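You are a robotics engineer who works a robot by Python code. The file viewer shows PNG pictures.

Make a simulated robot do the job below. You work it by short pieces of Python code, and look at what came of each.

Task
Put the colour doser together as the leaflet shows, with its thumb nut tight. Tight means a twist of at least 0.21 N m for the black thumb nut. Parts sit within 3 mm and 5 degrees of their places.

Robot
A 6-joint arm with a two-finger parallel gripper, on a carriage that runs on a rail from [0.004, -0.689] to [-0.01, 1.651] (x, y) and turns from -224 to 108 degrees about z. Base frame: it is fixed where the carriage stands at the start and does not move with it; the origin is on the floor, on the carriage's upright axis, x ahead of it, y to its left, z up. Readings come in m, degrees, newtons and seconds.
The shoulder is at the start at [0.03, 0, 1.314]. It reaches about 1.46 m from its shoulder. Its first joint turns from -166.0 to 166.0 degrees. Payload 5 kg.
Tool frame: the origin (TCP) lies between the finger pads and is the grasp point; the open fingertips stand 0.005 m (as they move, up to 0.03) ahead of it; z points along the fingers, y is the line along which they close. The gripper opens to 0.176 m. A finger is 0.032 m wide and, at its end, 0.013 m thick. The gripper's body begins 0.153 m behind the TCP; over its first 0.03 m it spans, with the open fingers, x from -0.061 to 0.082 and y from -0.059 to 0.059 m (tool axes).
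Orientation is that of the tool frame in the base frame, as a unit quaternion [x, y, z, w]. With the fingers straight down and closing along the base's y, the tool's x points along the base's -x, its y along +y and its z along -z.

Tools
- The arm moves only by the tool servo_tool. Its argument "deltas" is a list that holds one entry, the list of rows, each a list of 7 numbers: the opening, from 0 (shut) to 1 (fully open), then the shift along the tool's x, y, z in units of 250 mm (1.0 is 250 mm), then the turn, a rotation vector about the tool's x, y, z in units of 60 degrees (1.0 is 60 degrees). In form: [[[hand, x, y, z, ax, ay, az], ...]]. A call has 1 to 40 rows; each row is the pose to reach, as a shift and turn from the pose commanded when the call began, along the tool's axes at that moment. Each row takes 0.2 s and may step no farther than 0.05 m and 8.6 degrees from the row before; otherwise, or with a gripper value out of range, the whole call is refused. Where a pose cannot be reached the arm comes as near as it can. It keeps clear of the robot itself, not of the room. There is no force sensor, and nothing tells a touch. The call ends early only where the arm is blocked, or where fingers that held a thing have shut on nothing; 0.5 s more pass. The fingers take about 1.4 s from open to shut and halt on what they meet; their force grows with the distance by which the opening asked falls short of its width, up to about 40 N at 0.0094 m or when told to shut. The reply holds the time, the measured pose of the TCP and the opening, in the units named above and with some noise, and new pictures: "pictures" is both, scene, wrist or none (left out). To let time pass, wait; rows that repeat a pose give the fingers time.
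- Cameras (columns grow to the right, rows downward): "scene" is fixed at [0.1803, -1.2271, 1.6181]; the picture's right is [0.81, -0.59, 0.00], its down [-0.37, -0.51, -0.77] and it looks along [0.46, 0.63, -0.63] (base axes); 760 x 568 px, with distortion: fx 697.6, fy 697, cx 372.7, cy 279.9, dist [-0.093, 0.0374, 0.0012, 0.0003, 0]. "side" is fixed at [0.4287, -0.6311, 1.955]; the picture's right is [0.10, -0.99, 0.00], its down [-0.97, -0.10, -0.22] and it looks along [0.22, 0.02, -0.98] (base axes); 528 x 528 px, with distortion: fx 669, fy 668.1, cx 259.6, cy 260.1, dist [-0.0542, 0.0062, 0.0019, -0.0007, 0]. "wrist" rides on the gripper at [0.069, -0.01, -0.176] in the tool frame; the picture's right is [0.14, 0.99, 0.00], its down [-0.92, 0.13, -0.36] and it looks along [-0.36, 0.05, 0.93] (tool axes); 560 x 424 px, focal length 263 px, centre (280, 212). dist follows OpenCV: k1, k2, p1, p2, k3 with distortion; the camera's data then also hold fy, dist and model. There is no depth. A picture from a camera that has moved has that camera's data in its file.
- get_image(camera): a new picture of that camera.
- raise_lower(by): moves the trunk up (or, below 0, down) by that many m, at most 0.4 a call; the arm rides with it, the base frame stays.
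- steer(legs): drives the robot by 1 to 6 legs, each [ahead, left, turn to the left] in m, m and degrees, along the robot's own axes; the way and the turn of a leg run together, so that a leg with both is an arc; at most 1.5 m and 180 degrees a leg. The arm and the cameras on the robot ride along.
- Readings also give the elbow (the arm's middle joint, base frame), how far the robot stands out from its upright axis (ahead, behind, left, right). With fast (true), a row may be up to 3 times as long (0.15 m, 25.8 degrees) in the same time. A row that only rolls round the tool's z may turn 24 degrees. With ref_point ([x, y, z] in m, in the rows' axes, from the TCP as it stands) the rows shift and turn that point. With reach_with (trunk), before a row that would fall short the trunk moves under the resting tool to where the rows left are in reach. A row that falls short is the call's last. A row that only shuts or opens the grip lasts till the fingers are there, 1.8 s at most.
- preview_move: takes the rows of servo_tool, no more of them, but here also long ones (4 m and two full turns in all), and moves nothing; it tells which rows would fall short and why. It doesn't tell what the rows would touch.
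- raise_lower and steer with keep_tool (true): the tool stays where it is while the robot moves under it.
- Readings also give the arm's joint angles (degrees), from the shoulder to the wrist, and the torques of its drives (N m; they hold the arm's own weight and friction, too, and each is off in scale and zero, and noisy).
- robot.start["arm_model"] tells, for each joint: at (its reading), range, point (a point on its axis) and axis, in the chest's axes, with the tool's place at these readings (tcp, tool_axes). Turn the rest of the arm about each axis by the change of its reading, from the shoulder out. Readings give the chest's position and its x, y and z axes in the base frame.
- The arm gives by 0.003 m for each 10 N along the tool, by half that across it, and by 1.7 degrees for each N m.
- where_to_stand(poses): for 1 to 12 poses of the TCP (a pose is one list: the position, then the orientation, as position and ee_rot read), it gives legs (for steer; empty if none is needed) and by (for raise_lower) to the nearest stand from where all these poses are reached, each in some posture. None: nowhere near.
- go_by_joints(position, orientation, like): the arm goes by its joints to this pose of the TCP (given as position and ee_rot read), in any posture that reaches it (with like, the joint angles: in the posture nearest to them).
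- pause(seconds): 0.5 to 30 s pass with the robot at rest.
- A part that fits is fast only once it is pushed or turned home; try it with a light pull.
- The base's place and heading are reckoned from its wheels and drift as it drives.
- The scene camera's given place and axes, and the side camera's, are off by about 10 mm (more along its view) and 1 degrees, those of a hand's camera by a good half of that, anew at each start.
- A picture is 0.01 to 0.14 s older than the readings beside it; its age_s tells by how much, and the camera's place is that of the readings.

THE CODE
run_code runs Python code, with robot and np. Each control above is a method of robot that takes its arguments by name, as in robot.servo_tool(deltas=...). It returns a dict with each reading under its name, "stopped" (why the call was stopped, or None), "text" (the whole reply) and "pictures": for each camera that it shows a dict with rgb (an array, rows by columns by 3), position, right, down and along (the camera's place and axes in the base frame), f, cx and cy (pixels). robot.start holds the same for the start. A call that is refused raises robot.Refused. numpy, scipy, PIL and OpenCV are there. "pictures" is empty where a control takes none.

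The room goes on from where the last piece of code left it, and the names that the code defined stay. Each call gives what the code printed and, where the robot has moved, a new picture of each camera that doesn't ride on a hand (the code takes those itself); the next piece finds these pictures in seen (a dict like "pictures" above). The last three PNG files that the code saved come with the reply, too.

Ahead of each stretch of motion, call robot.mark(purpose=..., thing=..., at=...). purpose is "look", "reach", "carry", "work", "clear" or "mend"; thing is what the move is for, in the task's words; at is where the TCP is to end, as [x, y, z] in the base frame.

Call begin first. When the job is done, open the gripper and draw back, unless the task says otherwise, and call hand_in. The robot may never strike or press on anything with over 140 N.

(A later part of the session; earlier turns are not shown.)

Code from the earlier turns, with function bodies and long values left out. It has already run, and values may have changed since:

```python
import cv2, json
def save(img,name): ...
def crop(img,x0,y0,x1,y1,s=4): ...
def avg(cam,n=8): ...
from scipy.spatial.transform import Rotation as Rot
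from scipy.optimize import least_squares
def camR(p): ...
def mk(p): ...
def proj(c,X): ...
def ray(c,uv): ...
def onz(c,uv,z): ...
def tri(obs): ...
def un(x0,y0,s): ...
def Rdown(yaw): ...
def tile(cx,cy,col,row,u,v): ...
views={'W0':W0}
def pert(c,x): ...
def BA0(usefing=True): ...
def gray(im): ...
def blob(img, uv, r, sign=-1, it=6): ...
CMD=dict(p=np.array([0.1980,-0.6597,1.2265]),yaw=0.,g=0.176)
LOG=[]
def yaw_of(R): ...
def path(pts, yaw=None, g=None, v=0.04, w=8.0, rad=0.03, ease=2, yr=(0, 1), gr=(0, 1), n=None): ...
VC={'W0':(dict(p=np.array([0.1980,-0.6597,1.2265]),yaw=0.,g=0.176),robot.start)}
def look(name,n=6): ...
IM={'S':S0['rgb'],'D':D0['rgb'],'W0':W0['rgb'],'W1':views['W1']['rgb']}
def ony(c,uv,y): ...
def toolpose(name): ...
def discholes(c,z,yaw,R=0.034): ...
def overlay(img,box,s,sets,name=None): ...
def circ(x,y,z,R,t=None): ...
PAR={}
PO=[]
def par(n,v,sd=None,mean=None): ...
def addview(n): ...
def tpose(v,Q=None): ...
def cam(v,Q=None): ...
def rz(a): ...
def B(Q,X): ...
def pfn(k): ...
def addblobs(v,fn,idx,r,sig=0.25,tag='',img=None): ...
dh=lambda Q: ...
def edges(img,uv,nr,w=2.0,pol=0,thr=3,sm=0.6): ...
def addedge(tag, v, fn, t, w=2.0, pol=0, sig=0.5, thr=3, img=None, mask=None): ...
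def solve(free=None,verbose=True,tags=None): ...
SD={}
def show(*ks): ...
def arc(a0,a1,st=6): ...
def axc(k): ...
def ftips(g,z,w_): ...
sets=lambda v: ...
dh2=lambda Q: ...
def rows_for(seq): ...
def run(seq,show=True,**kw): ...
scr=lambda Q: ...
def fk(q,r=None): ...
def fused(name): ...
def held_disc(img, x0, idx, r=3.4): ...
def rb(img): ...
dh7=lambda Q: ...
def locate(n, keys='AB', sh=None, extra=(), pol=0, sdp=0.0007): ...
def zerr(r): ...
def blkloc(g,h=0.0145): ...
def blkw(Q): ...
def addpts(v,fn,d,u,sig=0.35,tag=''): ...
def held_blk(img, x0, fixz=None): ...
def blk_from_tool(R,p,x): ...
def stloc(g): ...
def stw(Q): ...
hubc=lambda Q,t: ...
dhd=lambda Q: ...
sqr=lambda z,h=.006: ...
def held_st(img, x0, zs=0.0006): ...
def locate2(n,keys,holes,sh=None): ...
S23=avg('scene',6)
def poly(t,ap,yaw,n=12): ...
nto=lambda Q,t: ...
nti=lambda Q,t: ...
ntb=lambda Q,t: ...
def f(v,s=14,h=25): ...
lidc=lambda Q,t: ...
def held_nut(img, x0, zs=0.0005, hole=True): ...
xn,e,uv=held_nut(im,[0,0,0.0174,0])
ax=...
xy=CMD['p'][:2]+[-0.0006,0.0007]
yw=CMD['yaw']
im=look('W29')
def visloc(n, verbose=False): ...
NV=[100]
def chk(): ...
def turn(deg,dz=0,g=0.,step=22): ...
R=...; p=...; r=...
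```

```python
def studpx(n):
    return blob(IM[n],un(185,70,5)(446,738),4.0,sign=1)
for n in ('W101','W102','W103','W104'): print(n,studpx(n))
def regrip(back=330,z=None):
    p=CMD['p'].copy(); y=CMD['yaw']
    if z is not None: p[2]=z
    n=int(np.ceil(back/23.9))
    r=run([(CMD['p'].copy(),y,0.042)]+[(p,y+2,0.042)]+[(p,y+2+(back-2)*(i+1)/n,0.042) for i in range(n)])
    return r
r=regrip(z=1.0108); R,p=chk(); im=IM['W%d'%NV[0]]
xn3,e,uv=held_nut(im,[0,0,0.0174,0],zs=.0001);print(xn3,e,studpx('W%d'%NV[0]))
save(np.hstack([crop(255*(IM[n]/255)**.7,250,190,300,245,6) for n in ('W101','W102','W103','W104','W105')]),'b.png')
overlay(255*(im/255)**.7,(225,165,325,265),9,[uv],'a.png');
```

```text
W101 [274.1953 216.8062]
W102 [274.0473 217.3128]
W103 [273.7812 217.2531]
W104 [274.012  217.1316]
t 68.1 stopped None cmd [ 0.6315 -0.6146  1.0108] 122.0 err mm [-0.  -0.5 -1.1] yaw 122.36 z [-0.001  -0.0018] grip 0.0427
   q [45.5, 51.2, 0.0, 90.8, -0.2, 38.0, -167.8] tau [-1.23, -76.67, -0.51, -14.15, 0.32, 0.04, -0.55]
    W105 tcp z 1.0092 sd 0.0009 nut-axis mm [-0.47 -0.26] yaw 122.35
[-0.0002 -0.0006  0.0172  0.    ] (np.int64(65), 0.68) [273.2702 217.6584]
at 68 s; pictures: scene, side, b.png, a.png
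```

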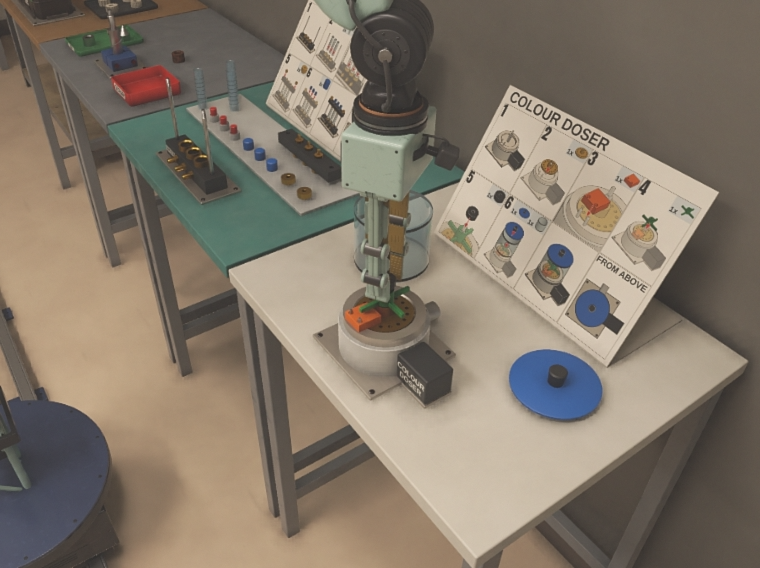

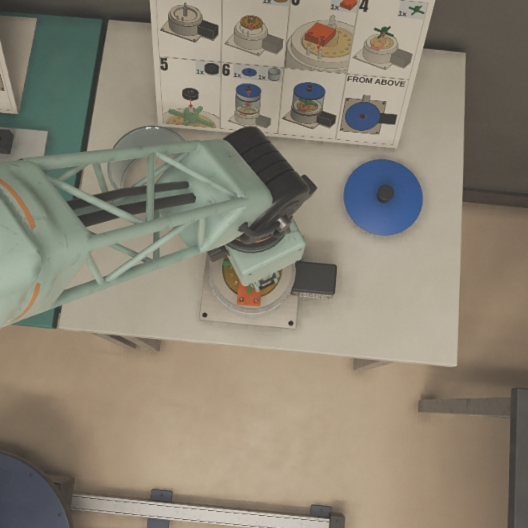

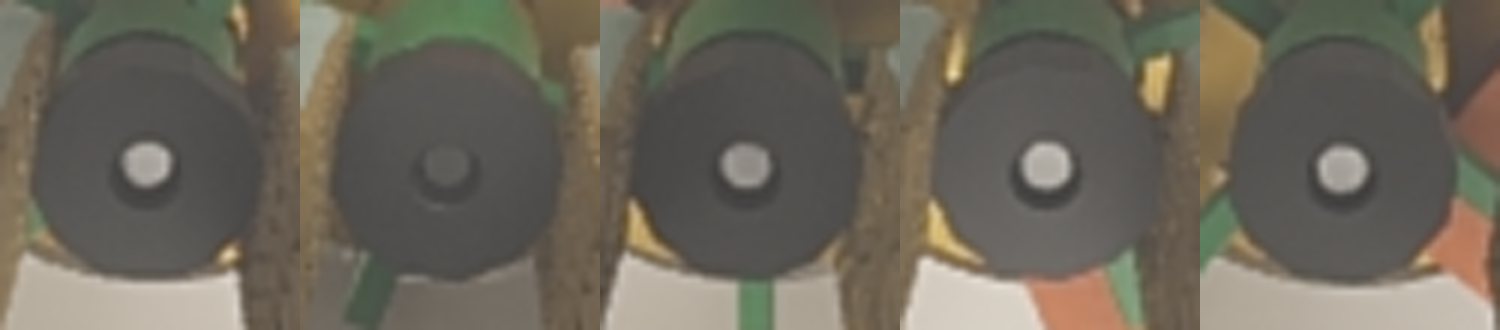

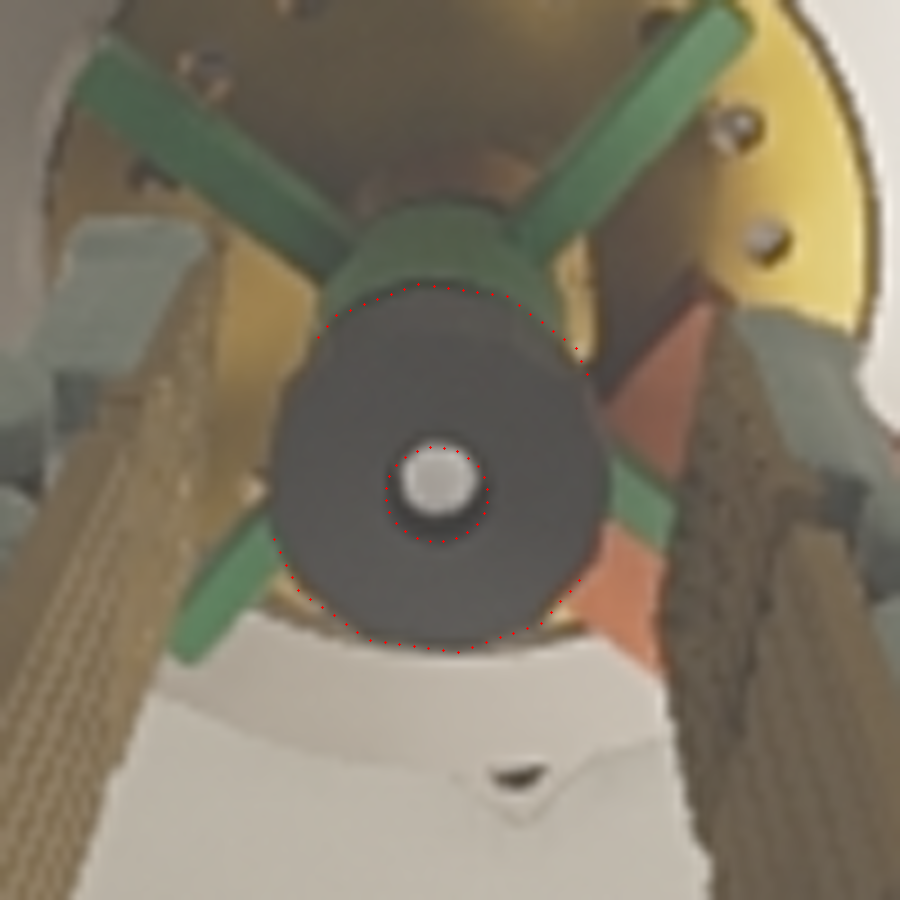

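```python
G=0.025
r=run([(CMD['p']+[0.0003,0.0002,0],CMD['yaw'],G)])
def tight(r):
    lag=(yaw_of(Rot.from_quat(r['ee_rot']).as_matrix())-CMD['yaw']+180)%360-180
    return r['stopped'] or abs(r['joint torques'][6]+0.52)>0.22 or lag>0.65
for i in range(3):
    r=turn(-110,dz=-0.0005,g=G); R,p=chk(); print(studpx('W%d'%NV[0]))
    if tight(r): break
save(np.hstack([crop(255*(IM['W%d'%n]/255)**.7,250,190,300,245,6) for n in range(104,NV[0]+1)]),'b.png')
```

```text
t 68.9 stopped None cmd [ 0.6318 -0.6144  1.0108] 122.0 err mm [-0.4 -0.4 -0.5] yaw 122.36 z [-0.0027 -0.0008] grip 0.0286
   q [45.5, 51.2, 0.0, 90.7, -0.1, 38.0, -167.7] tau [-0.23, -76.62, -0.58, -15.0, 0.19, 0.04, -0.5]
t 70.7 stopped None cmd [ 0.6318 -0.6144  1.0103] 12.0 err mm [ 0.7 -0.4 -0.6] yaw 11.93 z [0. 0.] grip 0.0286
   q [45.5, 51.3, 0.0, 90.6, 0.0, 38.1, -57.3] tau [0.93, -76.62, -0.52, -13.26, 0.23, 1.06, -0.52]
    W106 tcp z 1.0098 sd 0.0005 nut-axis mm [-0.22  0.2 ] yaw 11.78
[273.8027 218.3245]
t 72.7 stopped None cmd [ 0.6318 -0.6144  1.0098] -98.0 err mm [ 0.3 -0.8 -0.5] yaw -98.28 z [-0.0019 -0.007 ] grip 0.0286
   q [45.4, 51.2, 0.0, 90.8, -0.6, 37.7, 53.3] tau [-2.7, -76.91, -0.13, -13.99, 1.09, 0.31, -0.47]
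    W107 tcp z 1.0097 sd 0.0005 nut-axis mm [0.23 0.13] yaw -98.32
[273.5484 218.3999]
t 74.5 stopped None cmd [ 0.6318 -0.6144  1.0093] -208.0 err mm [-0.  -1.5 -0.6] yaw 151.76 z [-0.0024 -0.0015] grip 0.0286
   q [45.5, 51.3, 0.0, 90.6, -0.3, 38.1, 162.9] tau [-1.45, -76.97, -0.24, -14.28, 0.12, 0.11, -0.38]
    W108 tcp z 1.0090 sd 0.0005 nut-axis mm [-0.12 -0.3 ] yaw 151.75
[274.0293 218.8894]
at 74 s; pictures: scene, side, b.png
```

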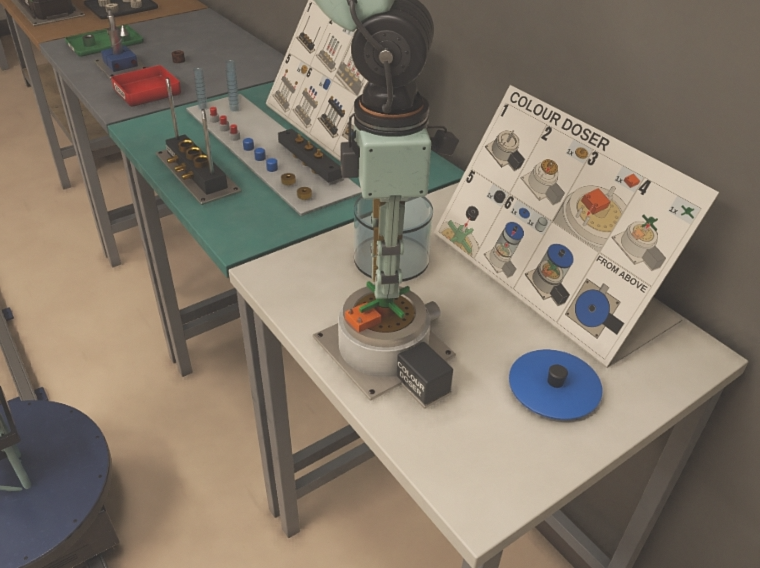

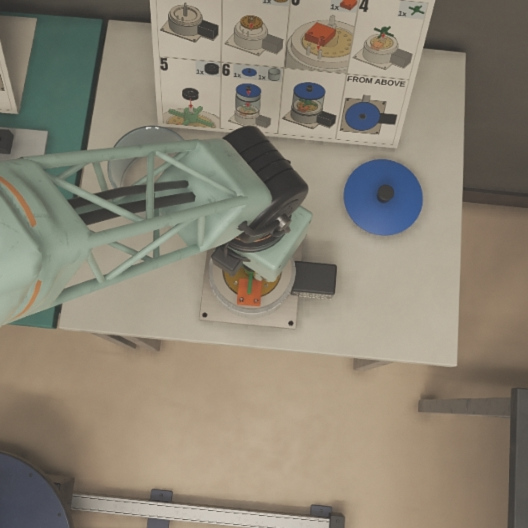

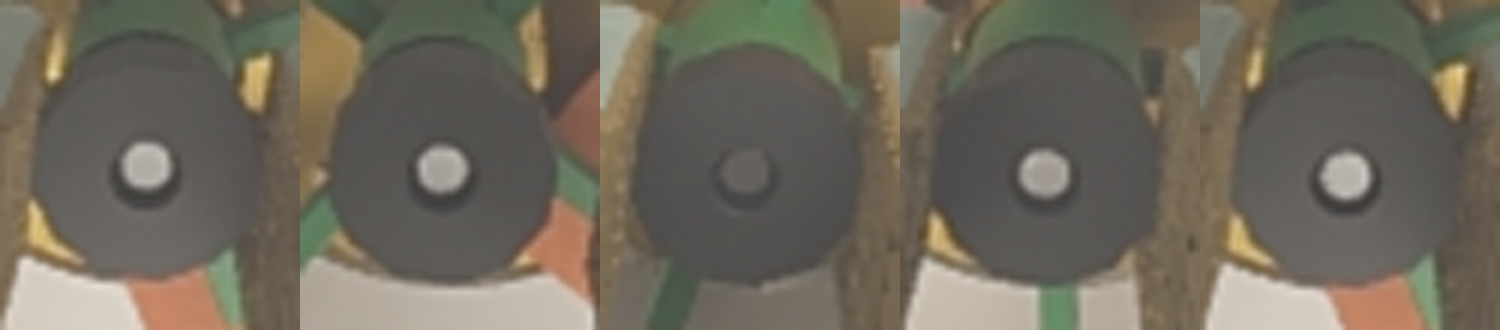

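```python
def regrip(back=330,g=G):
    p=CMD['p'].copy(); y=CMD['yaw']; n=int(np.ceil(back/23.9))
    return run([(p,y,0.042)]+[(p,y+back*(i+1)/n,0.042) for i in range(n)]+[(p,y+back,g)])
r=regrip(); R,p=chk(); n0=NV[0]; print(studpx('W%d'%NV[0]))
for d in (-70,-65,-65,-65,-65):
    r=turn(d,dz=-0.00025,g=G); R,p=chk(); print(studpx('W%d'%NV[0]))
    if tight(r): break
save(np.hstack([crop(255*(IM['W%d'%n]/255)**.7,250,190,300,245,5) for n in range(n0,NV[0]+1)]),'b.png')
```

```text
t 80.2 stopped None cmd [ 0.6318 -0.6144  1.0093] 122.0 err mm [ 0.1 -1.3 -0.1] yaw 122.0 z [-0.0037 -0.0025] grip 0.0293
   q [45.5, 51.3, 0.0, 90.7, -0.3, 38.0, -167.3] tau [-1.98, -77.33, -0.4, -15.23, 0.5, -0.01, -0.44]
    W109 tcp z 1.0080 sd 0.0009 nut-axis mm [-0.08 -0.  ] yaw 121.98
[273.9933 218.4481]
t 81.5 stopped None cmd [ 0.6318 -0.6144  1.0091] 52.0 err mm [ 0.5 -1.4 -0.1] yaw 51.7 z [-0.0009  0.0018] grip 0.0293
   q [45.5, 51.4, 0.0, 90.6, 0.0, 38.2, -97.2] tau [0.54, -74.65, -0.5, -13.95, 0.23, 0.23, -0.54]
    W110 tcp z 1.0083 sd 0.0009 nut-axis mm [-0.13 -0.08] yaw 51.69
[273.9221 218.8382]
t 82.8 stopped None cmd [ 0.6318 -0.6144  1.0088] -13.0 err mm [ 0.5 -0.4 -1. ] yaw -13.33 z [0.0002 0.002 ] grip 0.0293
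   q [45.6, 51.4, 0.0, 90.6, 0.2, 38.1, -32.5] tau [0.23, -74.45, -0.4, -12.29, 0.29, 1.26, -0.55]
    W111 tcp z 1.0089 sd 0.0005 nut-axis mm [-0.01  0.03] yaw -13.27
[273.7569 218.7128]
t 84.0 stopped None cmd [ 0.6318 -0.6144  1.0085] -78.0 err mm [ 0.1 -0.4 -1.1] yaw -78.39 z [-0.0004 -0.01  ] grip 0.0289
   q [45.4, 51.2, 0.0, 91.0, -0.5, 37.4, 33.3] tau [0.45, -73.91, -0.34, -12.03, 0.25, 1.14, -0.57]
    W112 tcp z 1.0084 sd 0.0005 nut-axis mm [0.16 0.21] yaw -78.39
[273.9193 219.1258]
t 85.3 stopped None cmd [ 0.6318 -0.6144  1.0083] -143.0 err mm [ 0.7  0.8 -1. ] yaw -143.38 z [ 0.0006 -0.0019] grip 0.0279
   q [45.5, 51.4, 0.0, 90.7, -0.1, 37.9, 97.9] tau [0.27, -73.67, -0.13, -12.2, 0.7, 1.33, -0.87]
    W113 tcp z 1.0074 sd 0.0009 nut-axis mm [0.78 0.92] yaw -143.35
[273.6306 220.5273]
at 85 s; pictures: scene, side, b.png
```

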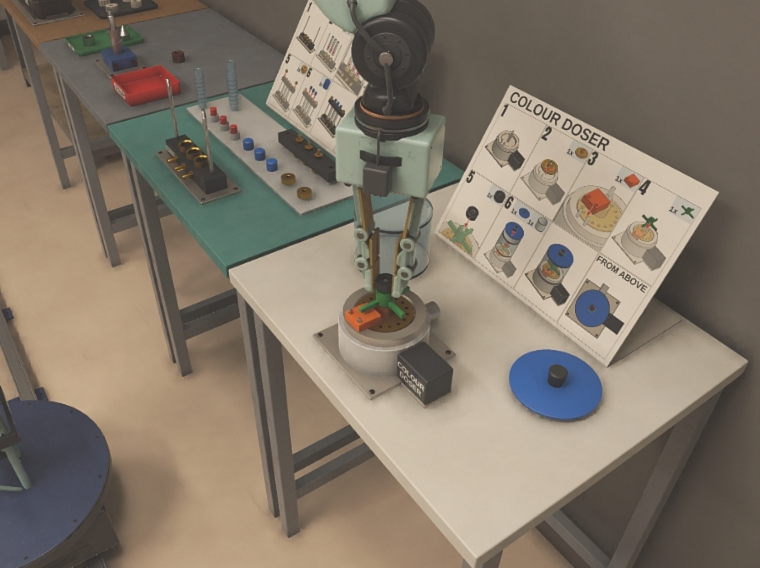

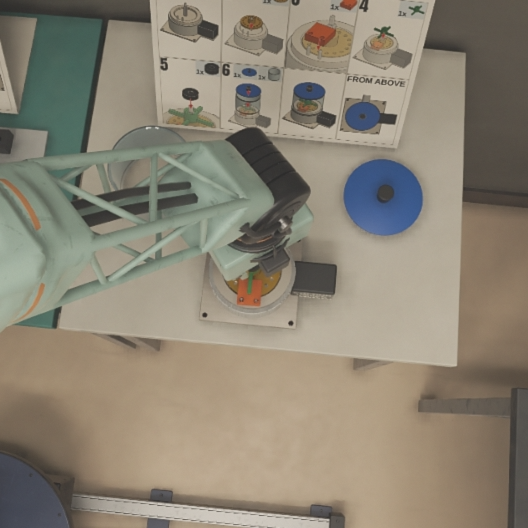

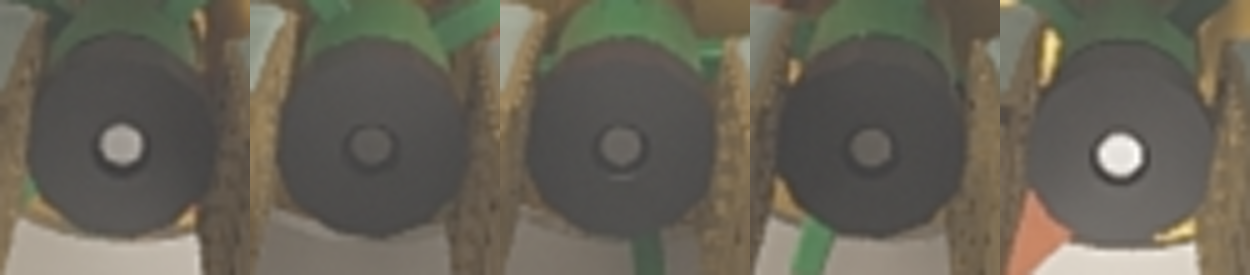

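```python
IM['W113']=avg('wrist',12)['rgb']
def nutang(img,z=0.0165):
    c=cam('T');t=arc(105,256,2.5);ce=np.array([0,0,z]);R_=0.0149
    for it in range(3):
        uv=proj(c,circ(*ce,R_,t));nr=uv-proj(c,ce)[0];nr/=np.linalg.norm(nr,axis=1)[:,None]
        o,ok=edges(img,uv,nr,2.5 if it==0 else 1.3,pol=1,sm=.5);X=np.array([onz(c,q,z) for q in o[ok]])
        s=least_squares(lambda x:(np.linalg.norm(X[:,:2]-x[:2],axis=1)-x[2])*1e4,np.r_[ce[:2],R_],loss='soft_l1');ce[:2]=s.x[:2];R_=s.x[2]
    th=np.arctan2(X[:,1]-ce[1],X[:,0]-ce[0]);h=np.mean(np.clip(s.fun,-4,4)*np.exp(12j*th))
    return round((np.degrees(np.angle(h))/12+30)%30-15,1),round(abs(h)*.2,2),np.round(ce[:2]*1e3,2),round(R_*1e3,2)
for n in ['W26']+['W%d'%i for i in range(101,114)]: print(n,nutang(IM[n]))
S30=avg('scene',16)
cs=cam('S');ax=PAR['ax']
save(np.hstack([crop(255*(S30['rgb']/255)**.6,360,262,410,322,14),overlay(255*(S30['rgb']/255)**.6,(360,262,410,322),14,[proj(cs,circ(*ax,.9911,.015)),proj(cs,circ(*ax,.9795,.015)),proj(cs,circ(*ax,.9756,.0128))])]),'a.png')
save(crop(255*(IM['W113']/255)**.6,225,165,325,265,9),'b.png')
```

```text
Traceback (most recent call last):
  File "code46", line 11, in <module>
    for n in ['W26']+['W%d'%i for i in range(101,114)]: print(n,nutang(IM[n]))
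                                                                       ~~^^^
KeyError: 'W26'
at 85 s; pictures: none, as the robot has not moved
```

```python
IM['W26']=views['W26']['rgb']
for n in ['W26']+['W%d'%i for i in range(101,114)]: print(n,nutang(IM[n]))
S30=avg('scene',16)
cs=cam('S');ax=PAR['ax']
save(np.hstack([crop(255*(S30['rgb']/255)**.6,360,262,410,322,14),overlay(255*(S30['rgb']/255)**.6,(360,262,410,322),14,[proj(cs,circ(*ax,.9911,.015)),proj(cs,circ(*ax,.9795,.015)),proj(cs,circ(*ax,.9756,.0128))])]),'a.png')
save(crop(255*(IM['W113']/255)**.6,225,165,325,265,9),'b.png')
```

```text
W26 (np.float64(1.6), np.float64(0.2), array([ 0.79, -0.01]), np.float64(14.87))
W101 (np.float64(11.1), np.float64(0.08), array([1.13, 0.57]), np.float64(15.55))
W102 (np.float64(-0.2), np.float64(0.22), array([ 2.2 , -1.17]), np.float64(16.5))
W103 (np.float64(4.5), np.float64(0.01), array([-0.54, -0.17]), np.float64(13.92))
W104 (np.float64(-0.1), np.float64(0.17), array([-0.03, -0.1 ]), np.float64(14.25))
W105 (np.float64(5.4), np.float64(0.09), array([-1.16, -0.6 ]), np.float64(14.02))
W106 (np.float64(0.7), np.float64(0.21), array([ 0.13, -0.11]), np.float64(14.97))
W107 (np.float64(4.4), np.float64(0.06), array([-1.21, -0.13]), np.float64(14.01))
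W108 (np.float64(0.4), np.float64(0.16), array([-1.23, -0.13]), np.float64(14.06))
W109 (np.float64(2.1), np.float64(0.09), array([-1.78, -0.22]), np.float64(13.66))
W110 (np.float64(0.6), np.float64(0.24), array([-0.04, -0.06]), np.float64(14.78))
W111 (np.float64(1.2), np.float64(0.23), array([-0.54, -0.02]), np.float64(14.52))
W112 (np.float64(-1.1), np.float64(0.16), array([-0.7 ,  0.03]), np.float64(14.38))
W113 (np.float64(8.3), np.float64(0.03), array([-3.59,  0.06]), np.float64(13.44))
at 85 s; pictures: a.png, b.png
```

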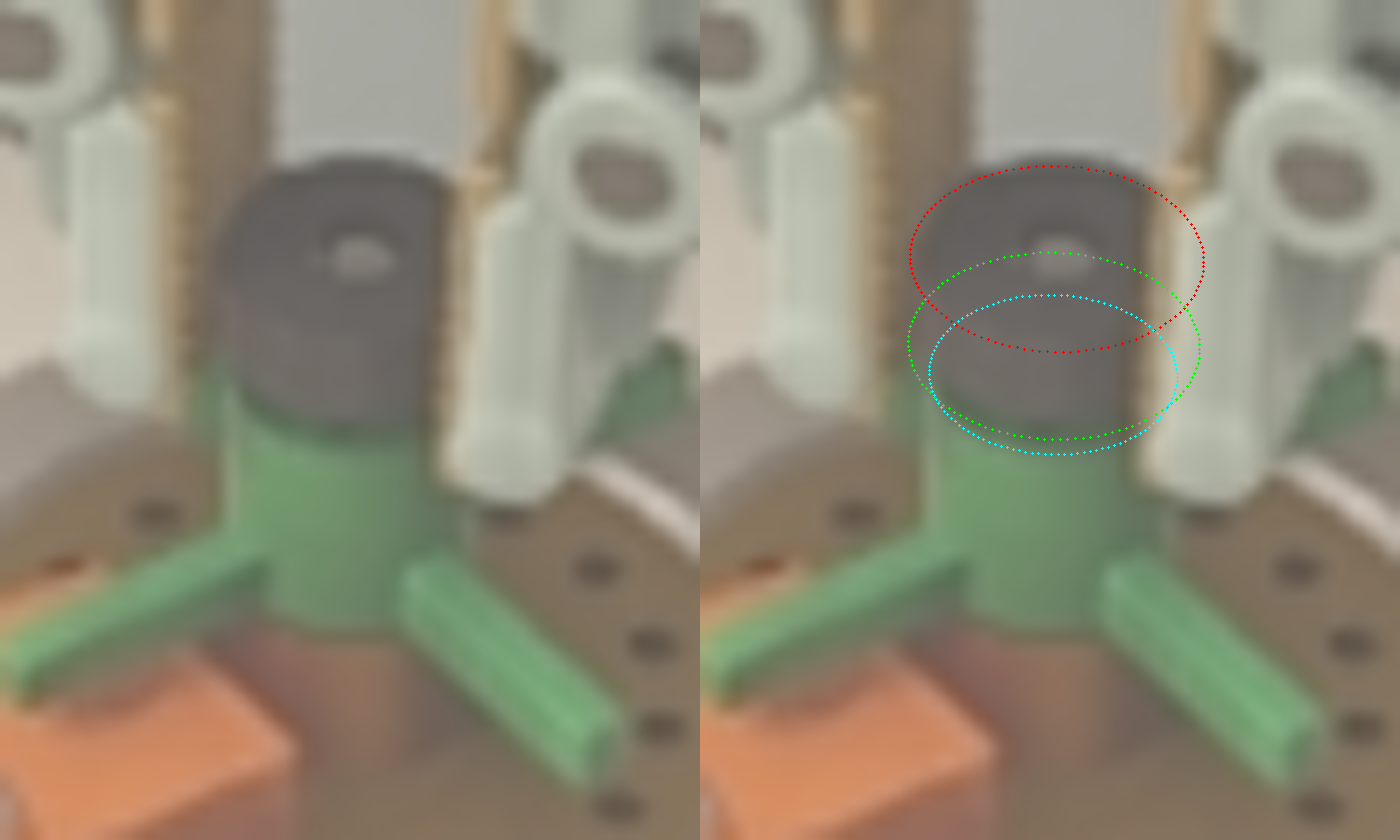

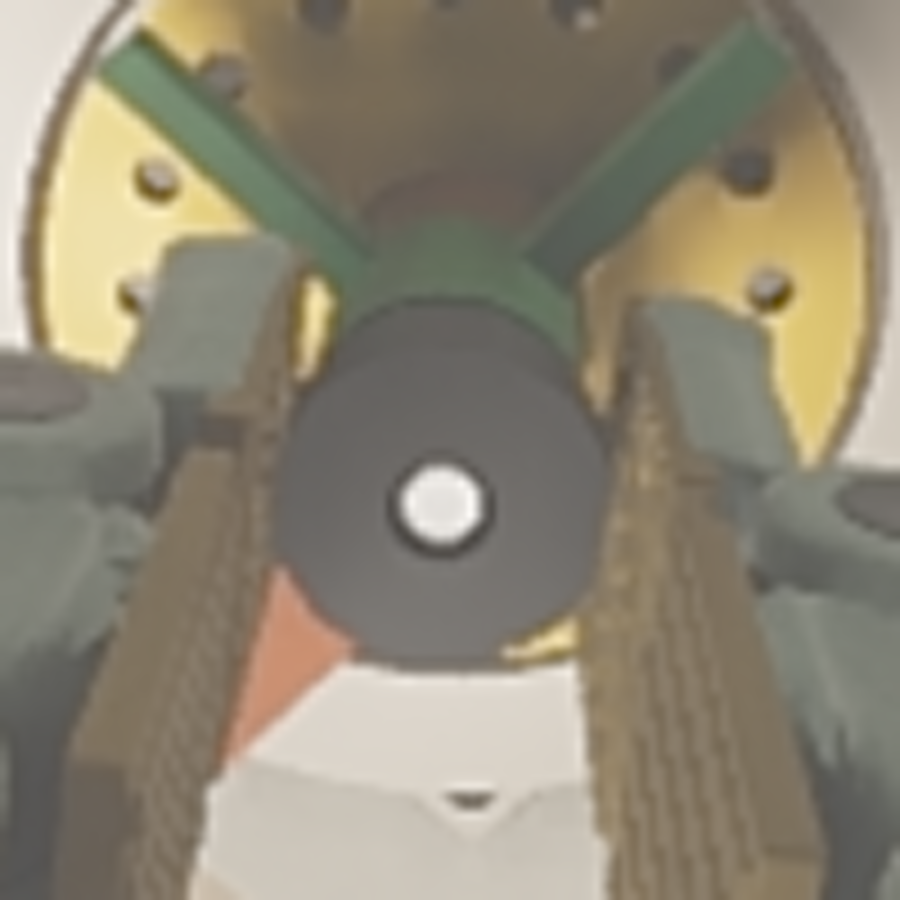

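```python
def stir_pose(vs,x0=(0,0,0.3),zarm=0.9585,arms=None,imgs=None):
    # stirrer on the shaft from the silhouettes of its arms
    x=np.array(x0,float);sa=np.linspace(.02,.041,12);obs=[]
    def seg(x,k,side,z,s): return np.c_[s,0*s+side*.0029,0*s+z]@rz(90*k+x[2]).T+np.r_[PAR['ax']+x[:2],0]
    for it in range(4):
        obs=[]
        for v in vs:
            c=cam(v);img=IM[v];ch=np.dstack([img[...,1]-img[...,0]]*3)
            for k in arms[v]:
                for side in(-1,1):
                    mid=proj(c,seg(x,k,0,zarm,sa));uv=proj(c,seg(x,k,side,zarm,sa));tg=uv[-1]-uv[0];n_=np.array([-tg[1],tg[0]]);n_/=np.linalg.norm(n_);n_*=np.sign((uv-mid)[0]@n_)
                    z=zarm if (proj(c,seg(x,k,side,zarm-.007,sa))-uv)[5]@n_<0 else zarm-.007
                    uv=proj(c,seg(x,k,side,z,sa));nr=np.tile(n_,(12,1));o,ok=edges(ch,uv,nr,4 if it<2 else 2,pol=-1,thr=2)
                    obs.append((c,k,side,z,o,nr,ok))
        q=least_squares(lambda x:np.concatenate([((proj(c,seg(x,k,s_,z,sa))-o)*nr).sum(1)[ok]/.4 for c,k,s_,z,o,nr,ok in obs]+[x[:2]/.0007]),x,loss='soft_l1',x_scale='jac');x=q.x
    return x,[np.vstack([proj(cam(v),seg(x,k,s_,zarm,sa)) for k in range(4) for s_ in(-1,1)]) for v in vs]
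IM['S30']=S30['rgb'];IM['S23']=S23['rgb']
for v,ar in (('W101',[3,0]),('W109',[3,0]),('W110',[2,3]),('W111',[2]),('W112',[1]),('W113',[0,1]),('S23',[2,3]),('S30',[2,3])):
    x,uvs=stir_pose([v],arms={v:ar}); print(v,x)
x,uvs=stir_pose(['W113','S30'],arms={'W113':[0,1],'S30':[2,3]});print(x)
save(np.hstack([overlay(IM['W113'],(215,135,335,255),7,[uvs[0],proj(cam('W113'),dhd(PAR))]),overlay(IM['S30'],(345,265,429,349),10,[uvs[1],proj(cam('S'),dhd(PAR))])]),'a.png')
```

```text
W101 [ 0.0001 -0.0008  1.7777]
W109 [-0.0002 -0.0007  1.9528]
W110 [0.0002 0.0002 0.6766]
W111 [0.     0.0002 0.4222]
W112 [0.0005 0.     1.0599]
W113 [0.0007 0.0008 1.0402]
S23 [0.0005 0.0003 0.6393]
S30 [0.0006 0.0002 0.6545]
[0.0005 0.0007 1.1826]
at 85 s; pictures: a.png
```

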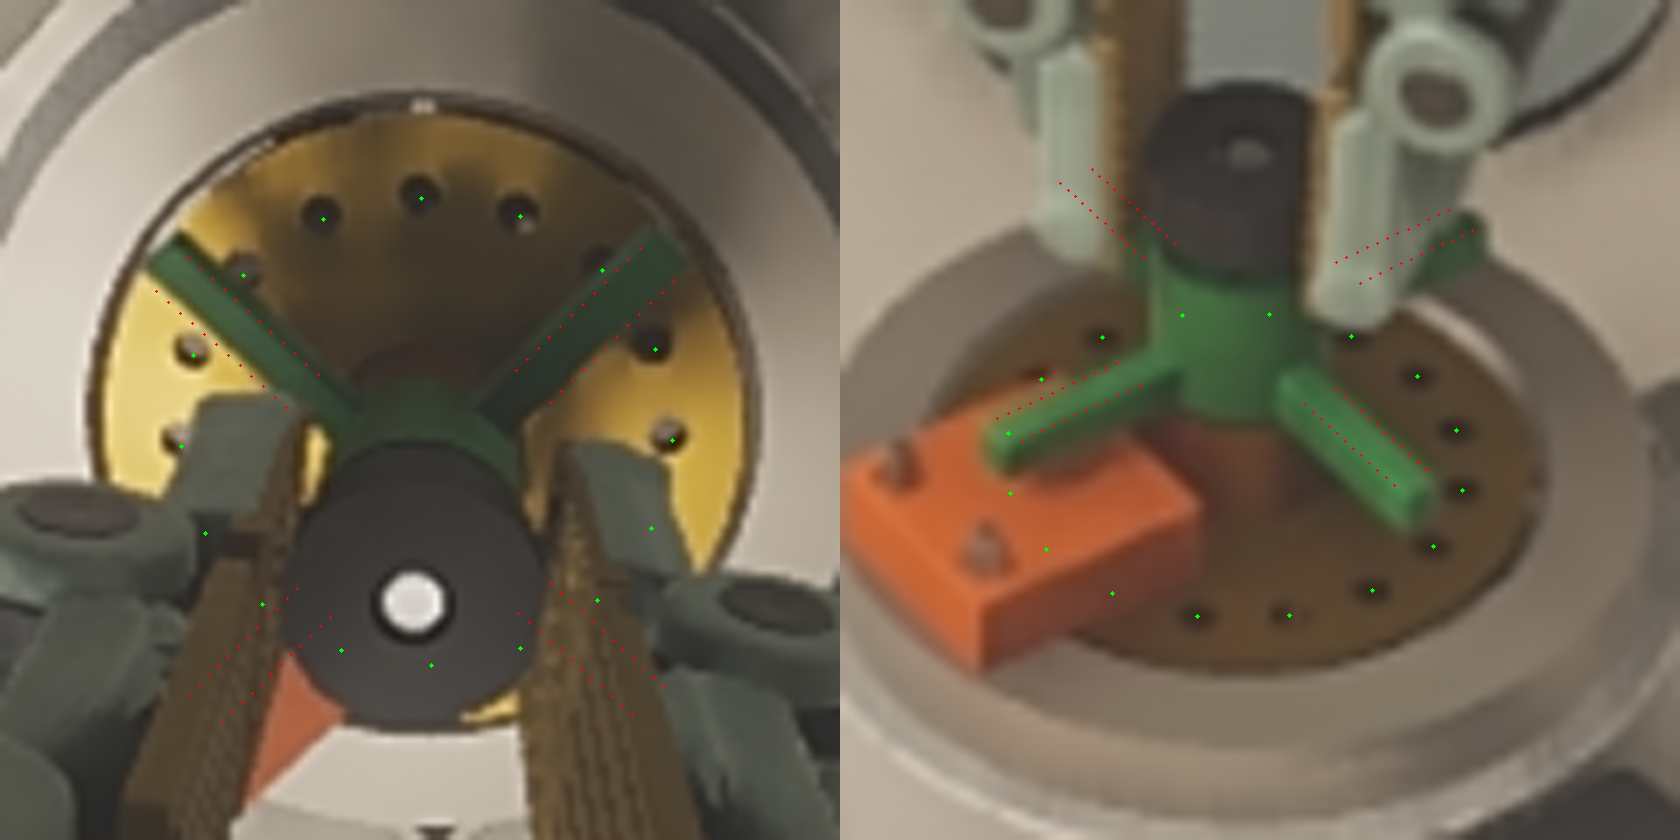

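```python
tau0=np.mean([rr['joint torques'][6] for c_,rr in LOG[3:35]]); print('zero',tau0,np.std([rr['joint torques'][6] for c_,rr in LOG[3:35]]))
p=CMD['p'].copy();y=CMD['yaw']
r=run([(p,y,0.),(p,y-1.5,0.),(p,y-3,0.)]); chk(); print('twist',r['joint torques'][6]-tau0)
for i in range(4):
    if r['stopped'] or abs(r['joint torques'][6]-tau0)>0.4: break
    y=CMD['yaw']; r=run([(p,y-2,0.),(p,y-4,0.)]); chk(); print('twist',r['joint torques'][6]-tau0)
save(np.hstack([crop(255*(IM['W%d'%n]/255)**.7,245,190,305,245,5) for n in range(113,NV[0]+1)]),'b.png')
```

```text
zero -0.48968750000000005 0.05276625193956835
t 86.4 stopped None cmd [ 0.6318 -0.6144  1.0083] -146.0 err mm [ 0.8  0.9 -1.1] yaw -145.7 z [ 0.0018 -0.0057] grip 0.0277
   q [45.4, 51.3, 0.0, 90.8, -0.4, 37.7, 100.6] tau [0.5, -75.71, -0.13, -12.65, 0.19, 1.45, -0.75]
    W114 tcp z 1.0073 sd 0.0009 nut-axis mm [0.8  0.67] yaw -145.73
twist -0.26031249999999995
t 87.0 stopped None cmd [ 0.6318 -0.6144  1.0083] -150.0 err mm [ 0.8  0.8 -1.1] yaw -149.98 z [-0.0028 -0.0049] grip 0.0277
   q [45.4, 51.3, 0.0, 90.8, -0.5, 37.7, 104.9] tau [0.59, -75.6, -0.2, -12.49, 0.16, 1.31, -0.82]
    W115 tcp z 1.0076 sd 0.0009 nut-axis mm [0.8  0.74] yaw -149.92
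twist -0.3303124999999999
t 87.8 stopped None cmd [ 0.6318 -0.6144  1.0083] -154.0 err mm [ 0.8  0.8 -1.1] yaw -153.98 z [-0.003  -0.0048] grip 0.0277
   q [45.4, 51.3, 0.0, 90.8, -0.5, 37.7, 109.0] tau [0.79, -75.47, -0.26, -12.59, 0.12, 1.2, -0.52]
    W116 tcp z 1.0078 sd 0.0009 nut-axis mm [0.87 0.53] yaw -154.05
twist -0.030312499999999964
t 88.6 stopped None cmd [ 0.6318 -0.6144  1.0083] -158.0 err mm [ 0.9  0.7 -1.1] yaw -158.1 z [-0.0035 -0.0027] grip 0.0277
   q [45.4, 51.3, 0.0, 90.8, -0.5, 37.8, 113.0] tau [0.72, -76.02, -0.31, -12.88, 0.14, 1.26, -0.52]
    W117 tcp z 1.0078 sd 0.0005 nut-axis mm [0.9  0.49] yaw -158.16
twist -0.030312499999999964
t 89.3 stopped None cmd [ 0.6318 -0.6144  1.0083] -162.0 err mm [ 0.9  0.7 -1.1] yaw -162.17 z [-0.001  -0.0062] grip 0.0277
   q [45.4, 51.4, 0.0, 90.7, -0.4, 37.8, 116.9] tau [0.5, -75.63, -0.48, -12.46, 0.24, 1.33, -0.54]
    W118 tcp z 1.0077 sd 0.0005 nut-axis mm [0.84 0.35] yaw -162.14
twist -0.05031249999999998
at 89 s; pictures: scene, side, b.png
```

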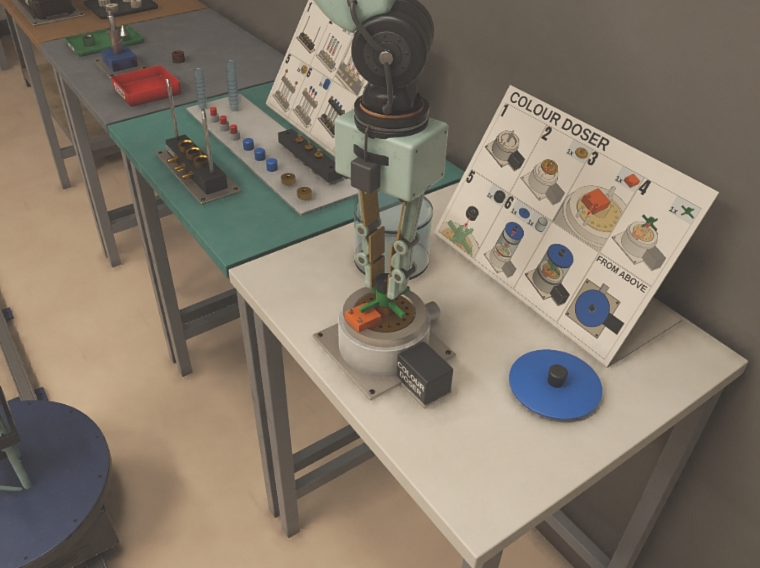

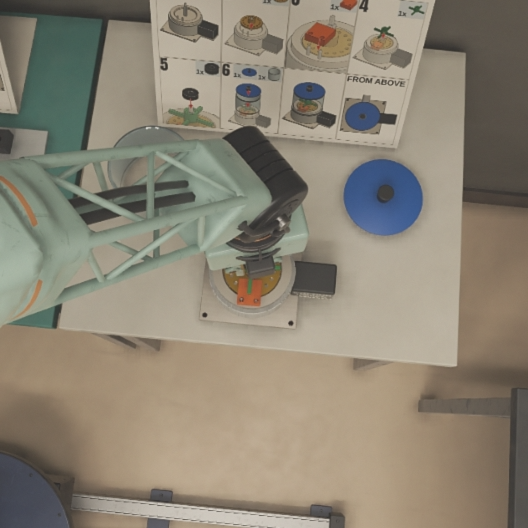

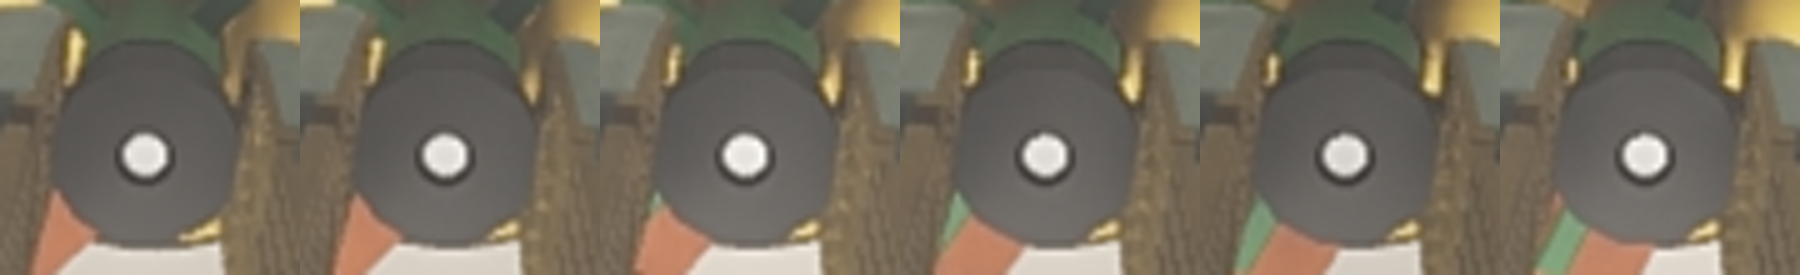

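```python
IM['W118']=avg('wrist',12)['rgb']
def enh(n,s=12):
    im=IM[n][192:242,249:299]; return cv2.resize(np.clip((im-20)*3.2,0,255),None,fx=s,fy=s,interpolation=cv2.INTER_CUBIC)
save(np.vstack([np.hstack([enh('W%d'%n,10) for n in (113,114,115)]),np.hstack([enh('W%d'%n,10) for n in (116,117,118)])]),'a.png')
save(np.vstack([np.hstack([enh('W%d'%n,10) for n in (104,108,109)]),np.hstack([enh('W%d'%n,10) for n in (110,111,112)])]),'b.png')
for n in range(101,119): print(n,studpx('W%d'%n),VC['W%d'%n][1]['joint torques'][6])
```

```text
101 [274.1953 216.8062] -0.51
102 [274.0473 217.3128] -0.63
103 [273.7812 217.2531] -0.52
104 [274.012  217.1316] -0.66
105 [273.2702 217.6584] -0.55
106 [273.8027 218.3245] -0.52
107 [273.5484 218.3999] -0.47
108 [274.0293 218.8894] -0.38
109 [273.9933 218.4481] -0.44
110 [273.9221 218.8382] -0.54
111 [273.7569 218.7128] -0.55
112 [273.9193 219.1258] -0.57
113 [273.6297 220.5278] -0.87
114 [273.6371 220.5982] -0.75
115 [273.6302 220.5937] -0.82
116 [273.6179 220.6169] -0.52
117 [273.61   220.6107] -0.52
118 [273.6172 220.6186] -0.54
at 89 s; pictures: a.png, b.png
```

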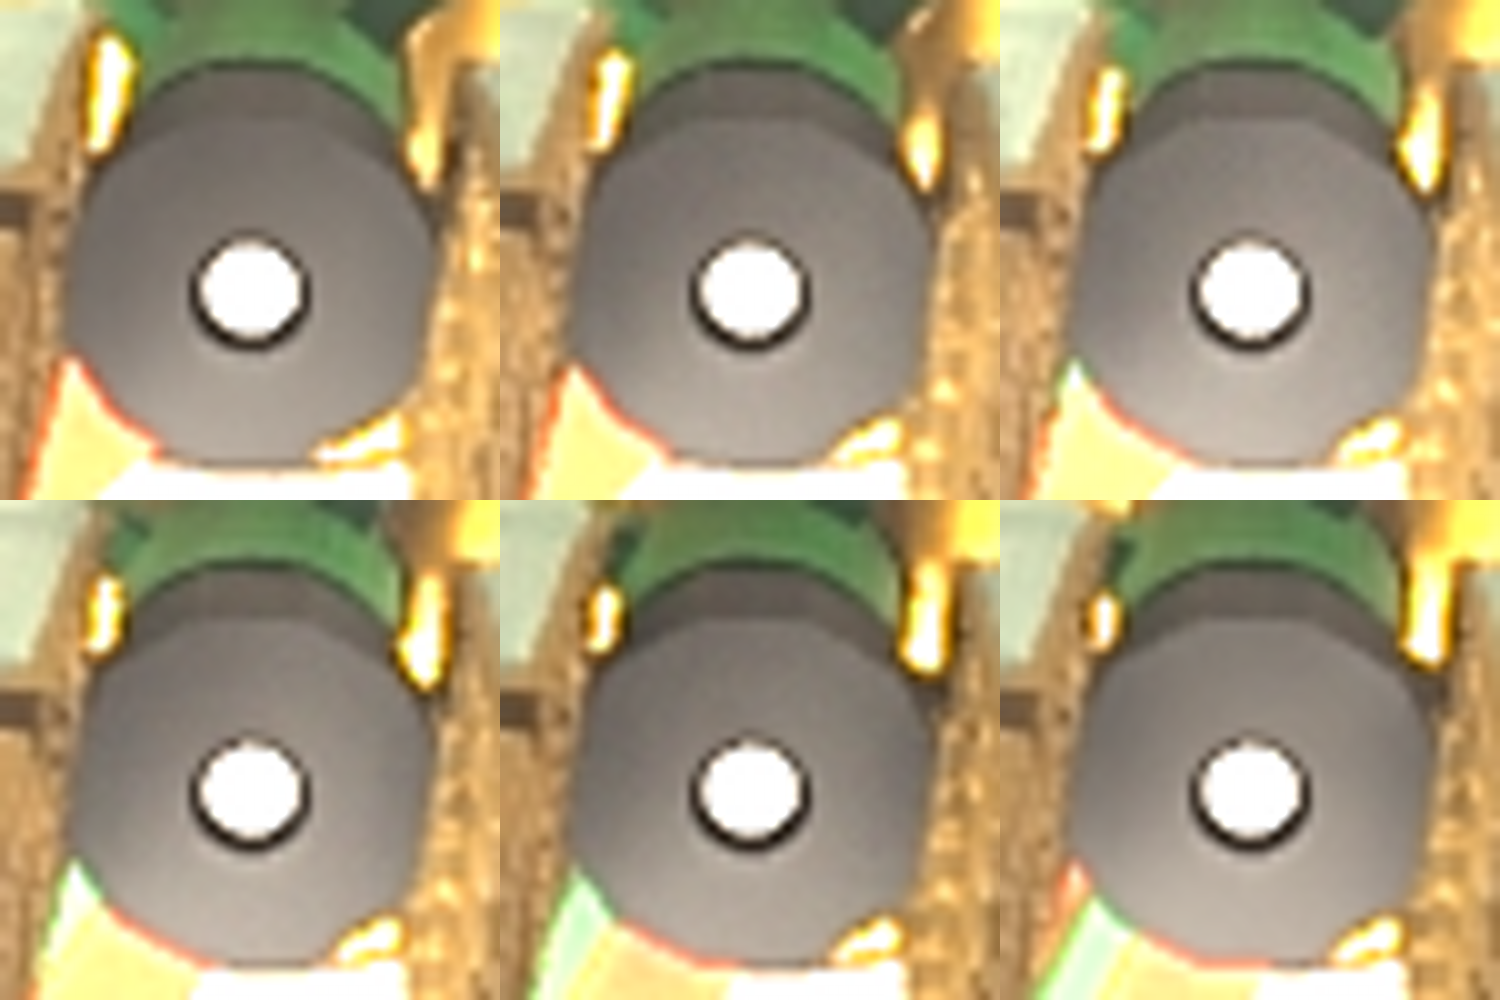

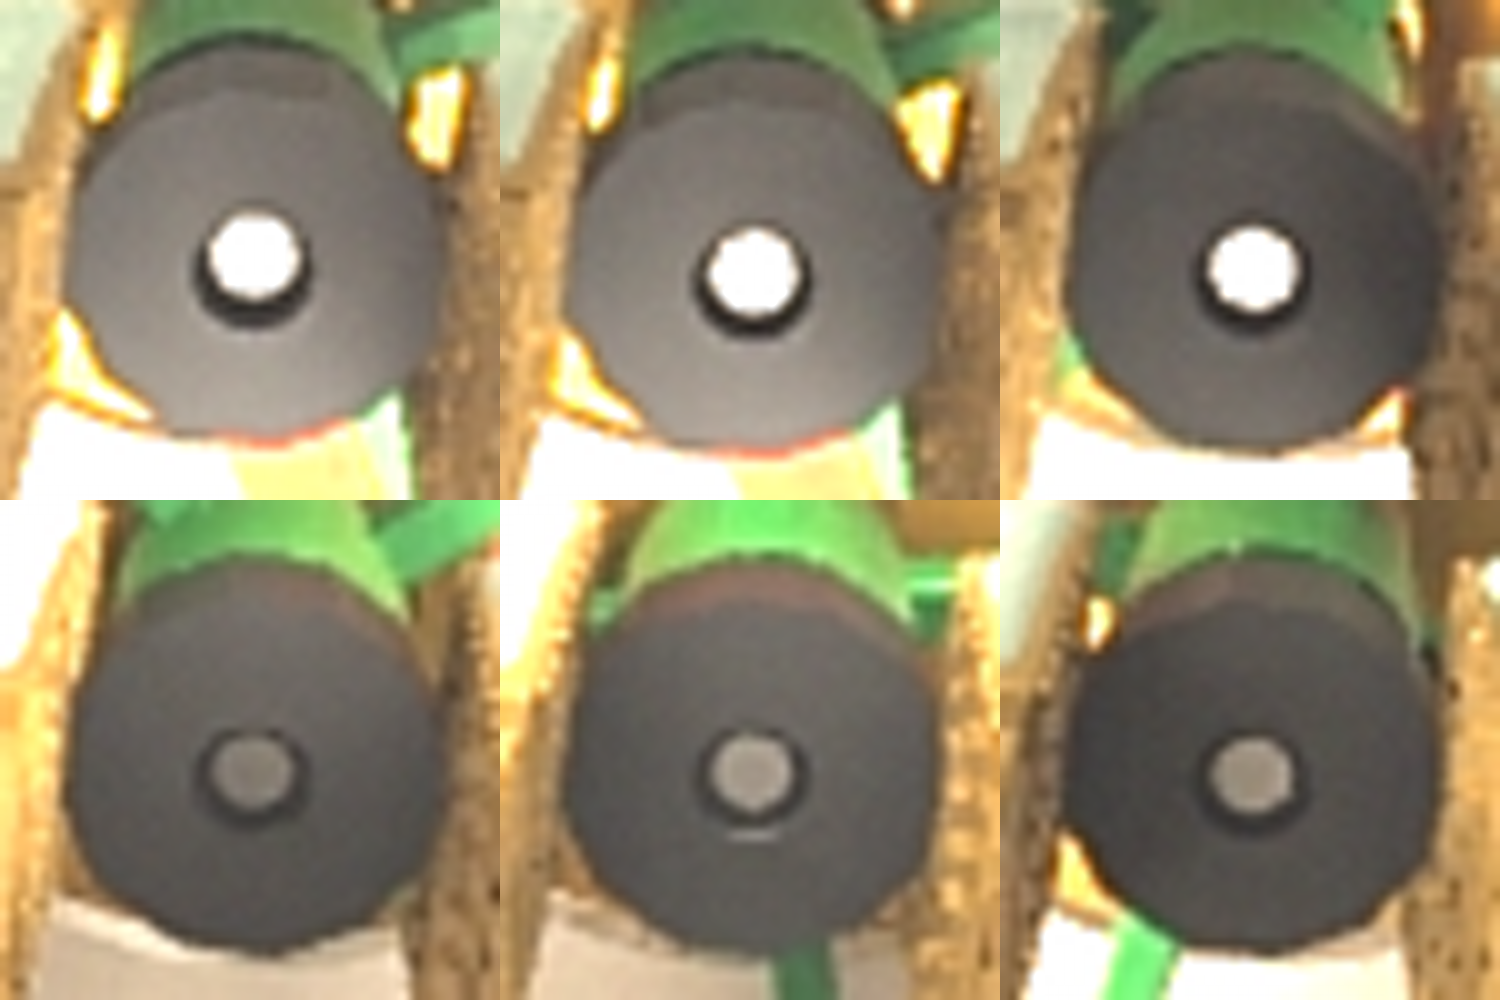

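```python
def nutphase(n):
    # angle of the nut's flats in the hand, from the outline of its top face
    img=IM[n];c=cam('T');z=0.0155;ce=onz(c,studpx(n),z+0.0015);ce[2]=z
    t=np.r_[arc(-50,51,2),arc(120,241,2)];uv=proj(c,circ(*ce,.0148,t));nr=uv-proj(c,ce)[0];nr/=np.linalg.norm(nr,axis=1)[:,None]
    o,ok=edges(np.log(img+5)*60,uv,nr,1.4,sm=.5,thr=1);X=np.array([onz(c,q,z) for q in o[ok]])-ce;rr=np.hypot(X[:,0],X[:,1]);th=np.arctan2(X[:,1],X[:,0])
    best=[]
    for a_ in np.arange(-15,15,.5):
        e=rr-poly(th,.0146,a_);A=np.c_[np.cos(th)>0,np.cos(th)<=0,np.sin(th),np.abs(np.cos(th))].astype(float);w_=np.ones(len(e))
        for it in range(5):
            co=np.linalg.lstsq(A*w_[:,None],e*w_,rcond=None)[0];d=e-A@co;w_=1/np.sqrt(1+(d/1e-4)**2)
        best.append((np.mean(np.log1p((d/1e-4)**2)),a_))
    return min(best)[1],round(min(best)[0],2),round(max(best)[0],2)
for n in range(101,119): print(n,nutphase('W%d'%n),end='; ')
print()
G2=0.0235;p=CMD['p'].copy();y=CMD['yaw']
r=run([(p,y-d,G2) for d in (1,3,7,11)]); chk(); print('twist',r['joint torques'][6]-tau0,nutphase('W%d'%NV[0]),studpx('W%d'%NV[0]))
save(np.hstack([enh('W%d'%n,10) for n in (118,119)]),'a.png')
```

```text
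101 (np.float64(-3.5), np.float64(1.75), np.float64(2.19)); 102 (np.float64(0.0), np.float64(1.43), np.float64(2.42)); 103 (np.float64(-1.5), np.float64(1.56), np.float64(2.6)); 104 (np.float64(-0.5), np.float64(1.73), np.float64(2.41)); 105 (np.float64(1.5), np.float64(1.46), np.float64(2.43)); 106 (np.float64(1.5), np.float64(1.39), np.float64(2.26)); 107 (np.float64(0.5), np.float64(1.25), np.float64(2.41)); 108 (np.float64(2.0), np.float64(1.62), np.float64(2.3)); 109 (np.float64(1.0), np.float64(1.66), np.float64(2.15)); 110 (np.float64(1.0), np.float64(1.6), np.float64(2.43)); 111 (np.float64(0.0), np.float64(1.2), np.float64(2.19)); 112 (np.float64(0.5), np.float64(0.94), np.float64(2.21)); 113 (np.float64(-10.5), np.float64(1.63), np.float64(2.08)); 114 (np.float64(-8.5), np.float64(1.73), np.float64(2.06)); 115 (np.float64(-7.5), np.float64(1.53), np.float64(2.08)); 116 (np.float64(-8.5), np.float64(1.56), np.float64(2.16)); 117 (np.float64(-7.5), np.float64(1.21), np.float64(1.97)); 118 (np.float64(-7.5), np.float64(1.11), np.float64(2.22)); 
t 90.3 stopped None cmd [ 0.6318 -0.6144  1.0083] -173.0 err mm [ 0.9  0.5 -1.2] yaw -172.89 z [ 0.0002 -0.004 ] grip 0.0277
   q [45.4, 51.4, 0.0, 90.7, -0.4, 37.8, 127.7] tau [0.68, -75.91, -0.36, -11.9, 0.18, 0.92, -0.48]
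    W119 tcp z 1.0080 sd 0.0005 nut-axis mm [0.94 0.06] yaw -172.84
twist 0.009687500000000071 (np.float64(-7.5), np.float64(0.8), np.float64(1.92)) [273.6399 220.6331]
at 90 s; pictures: scene, side, a.png
```

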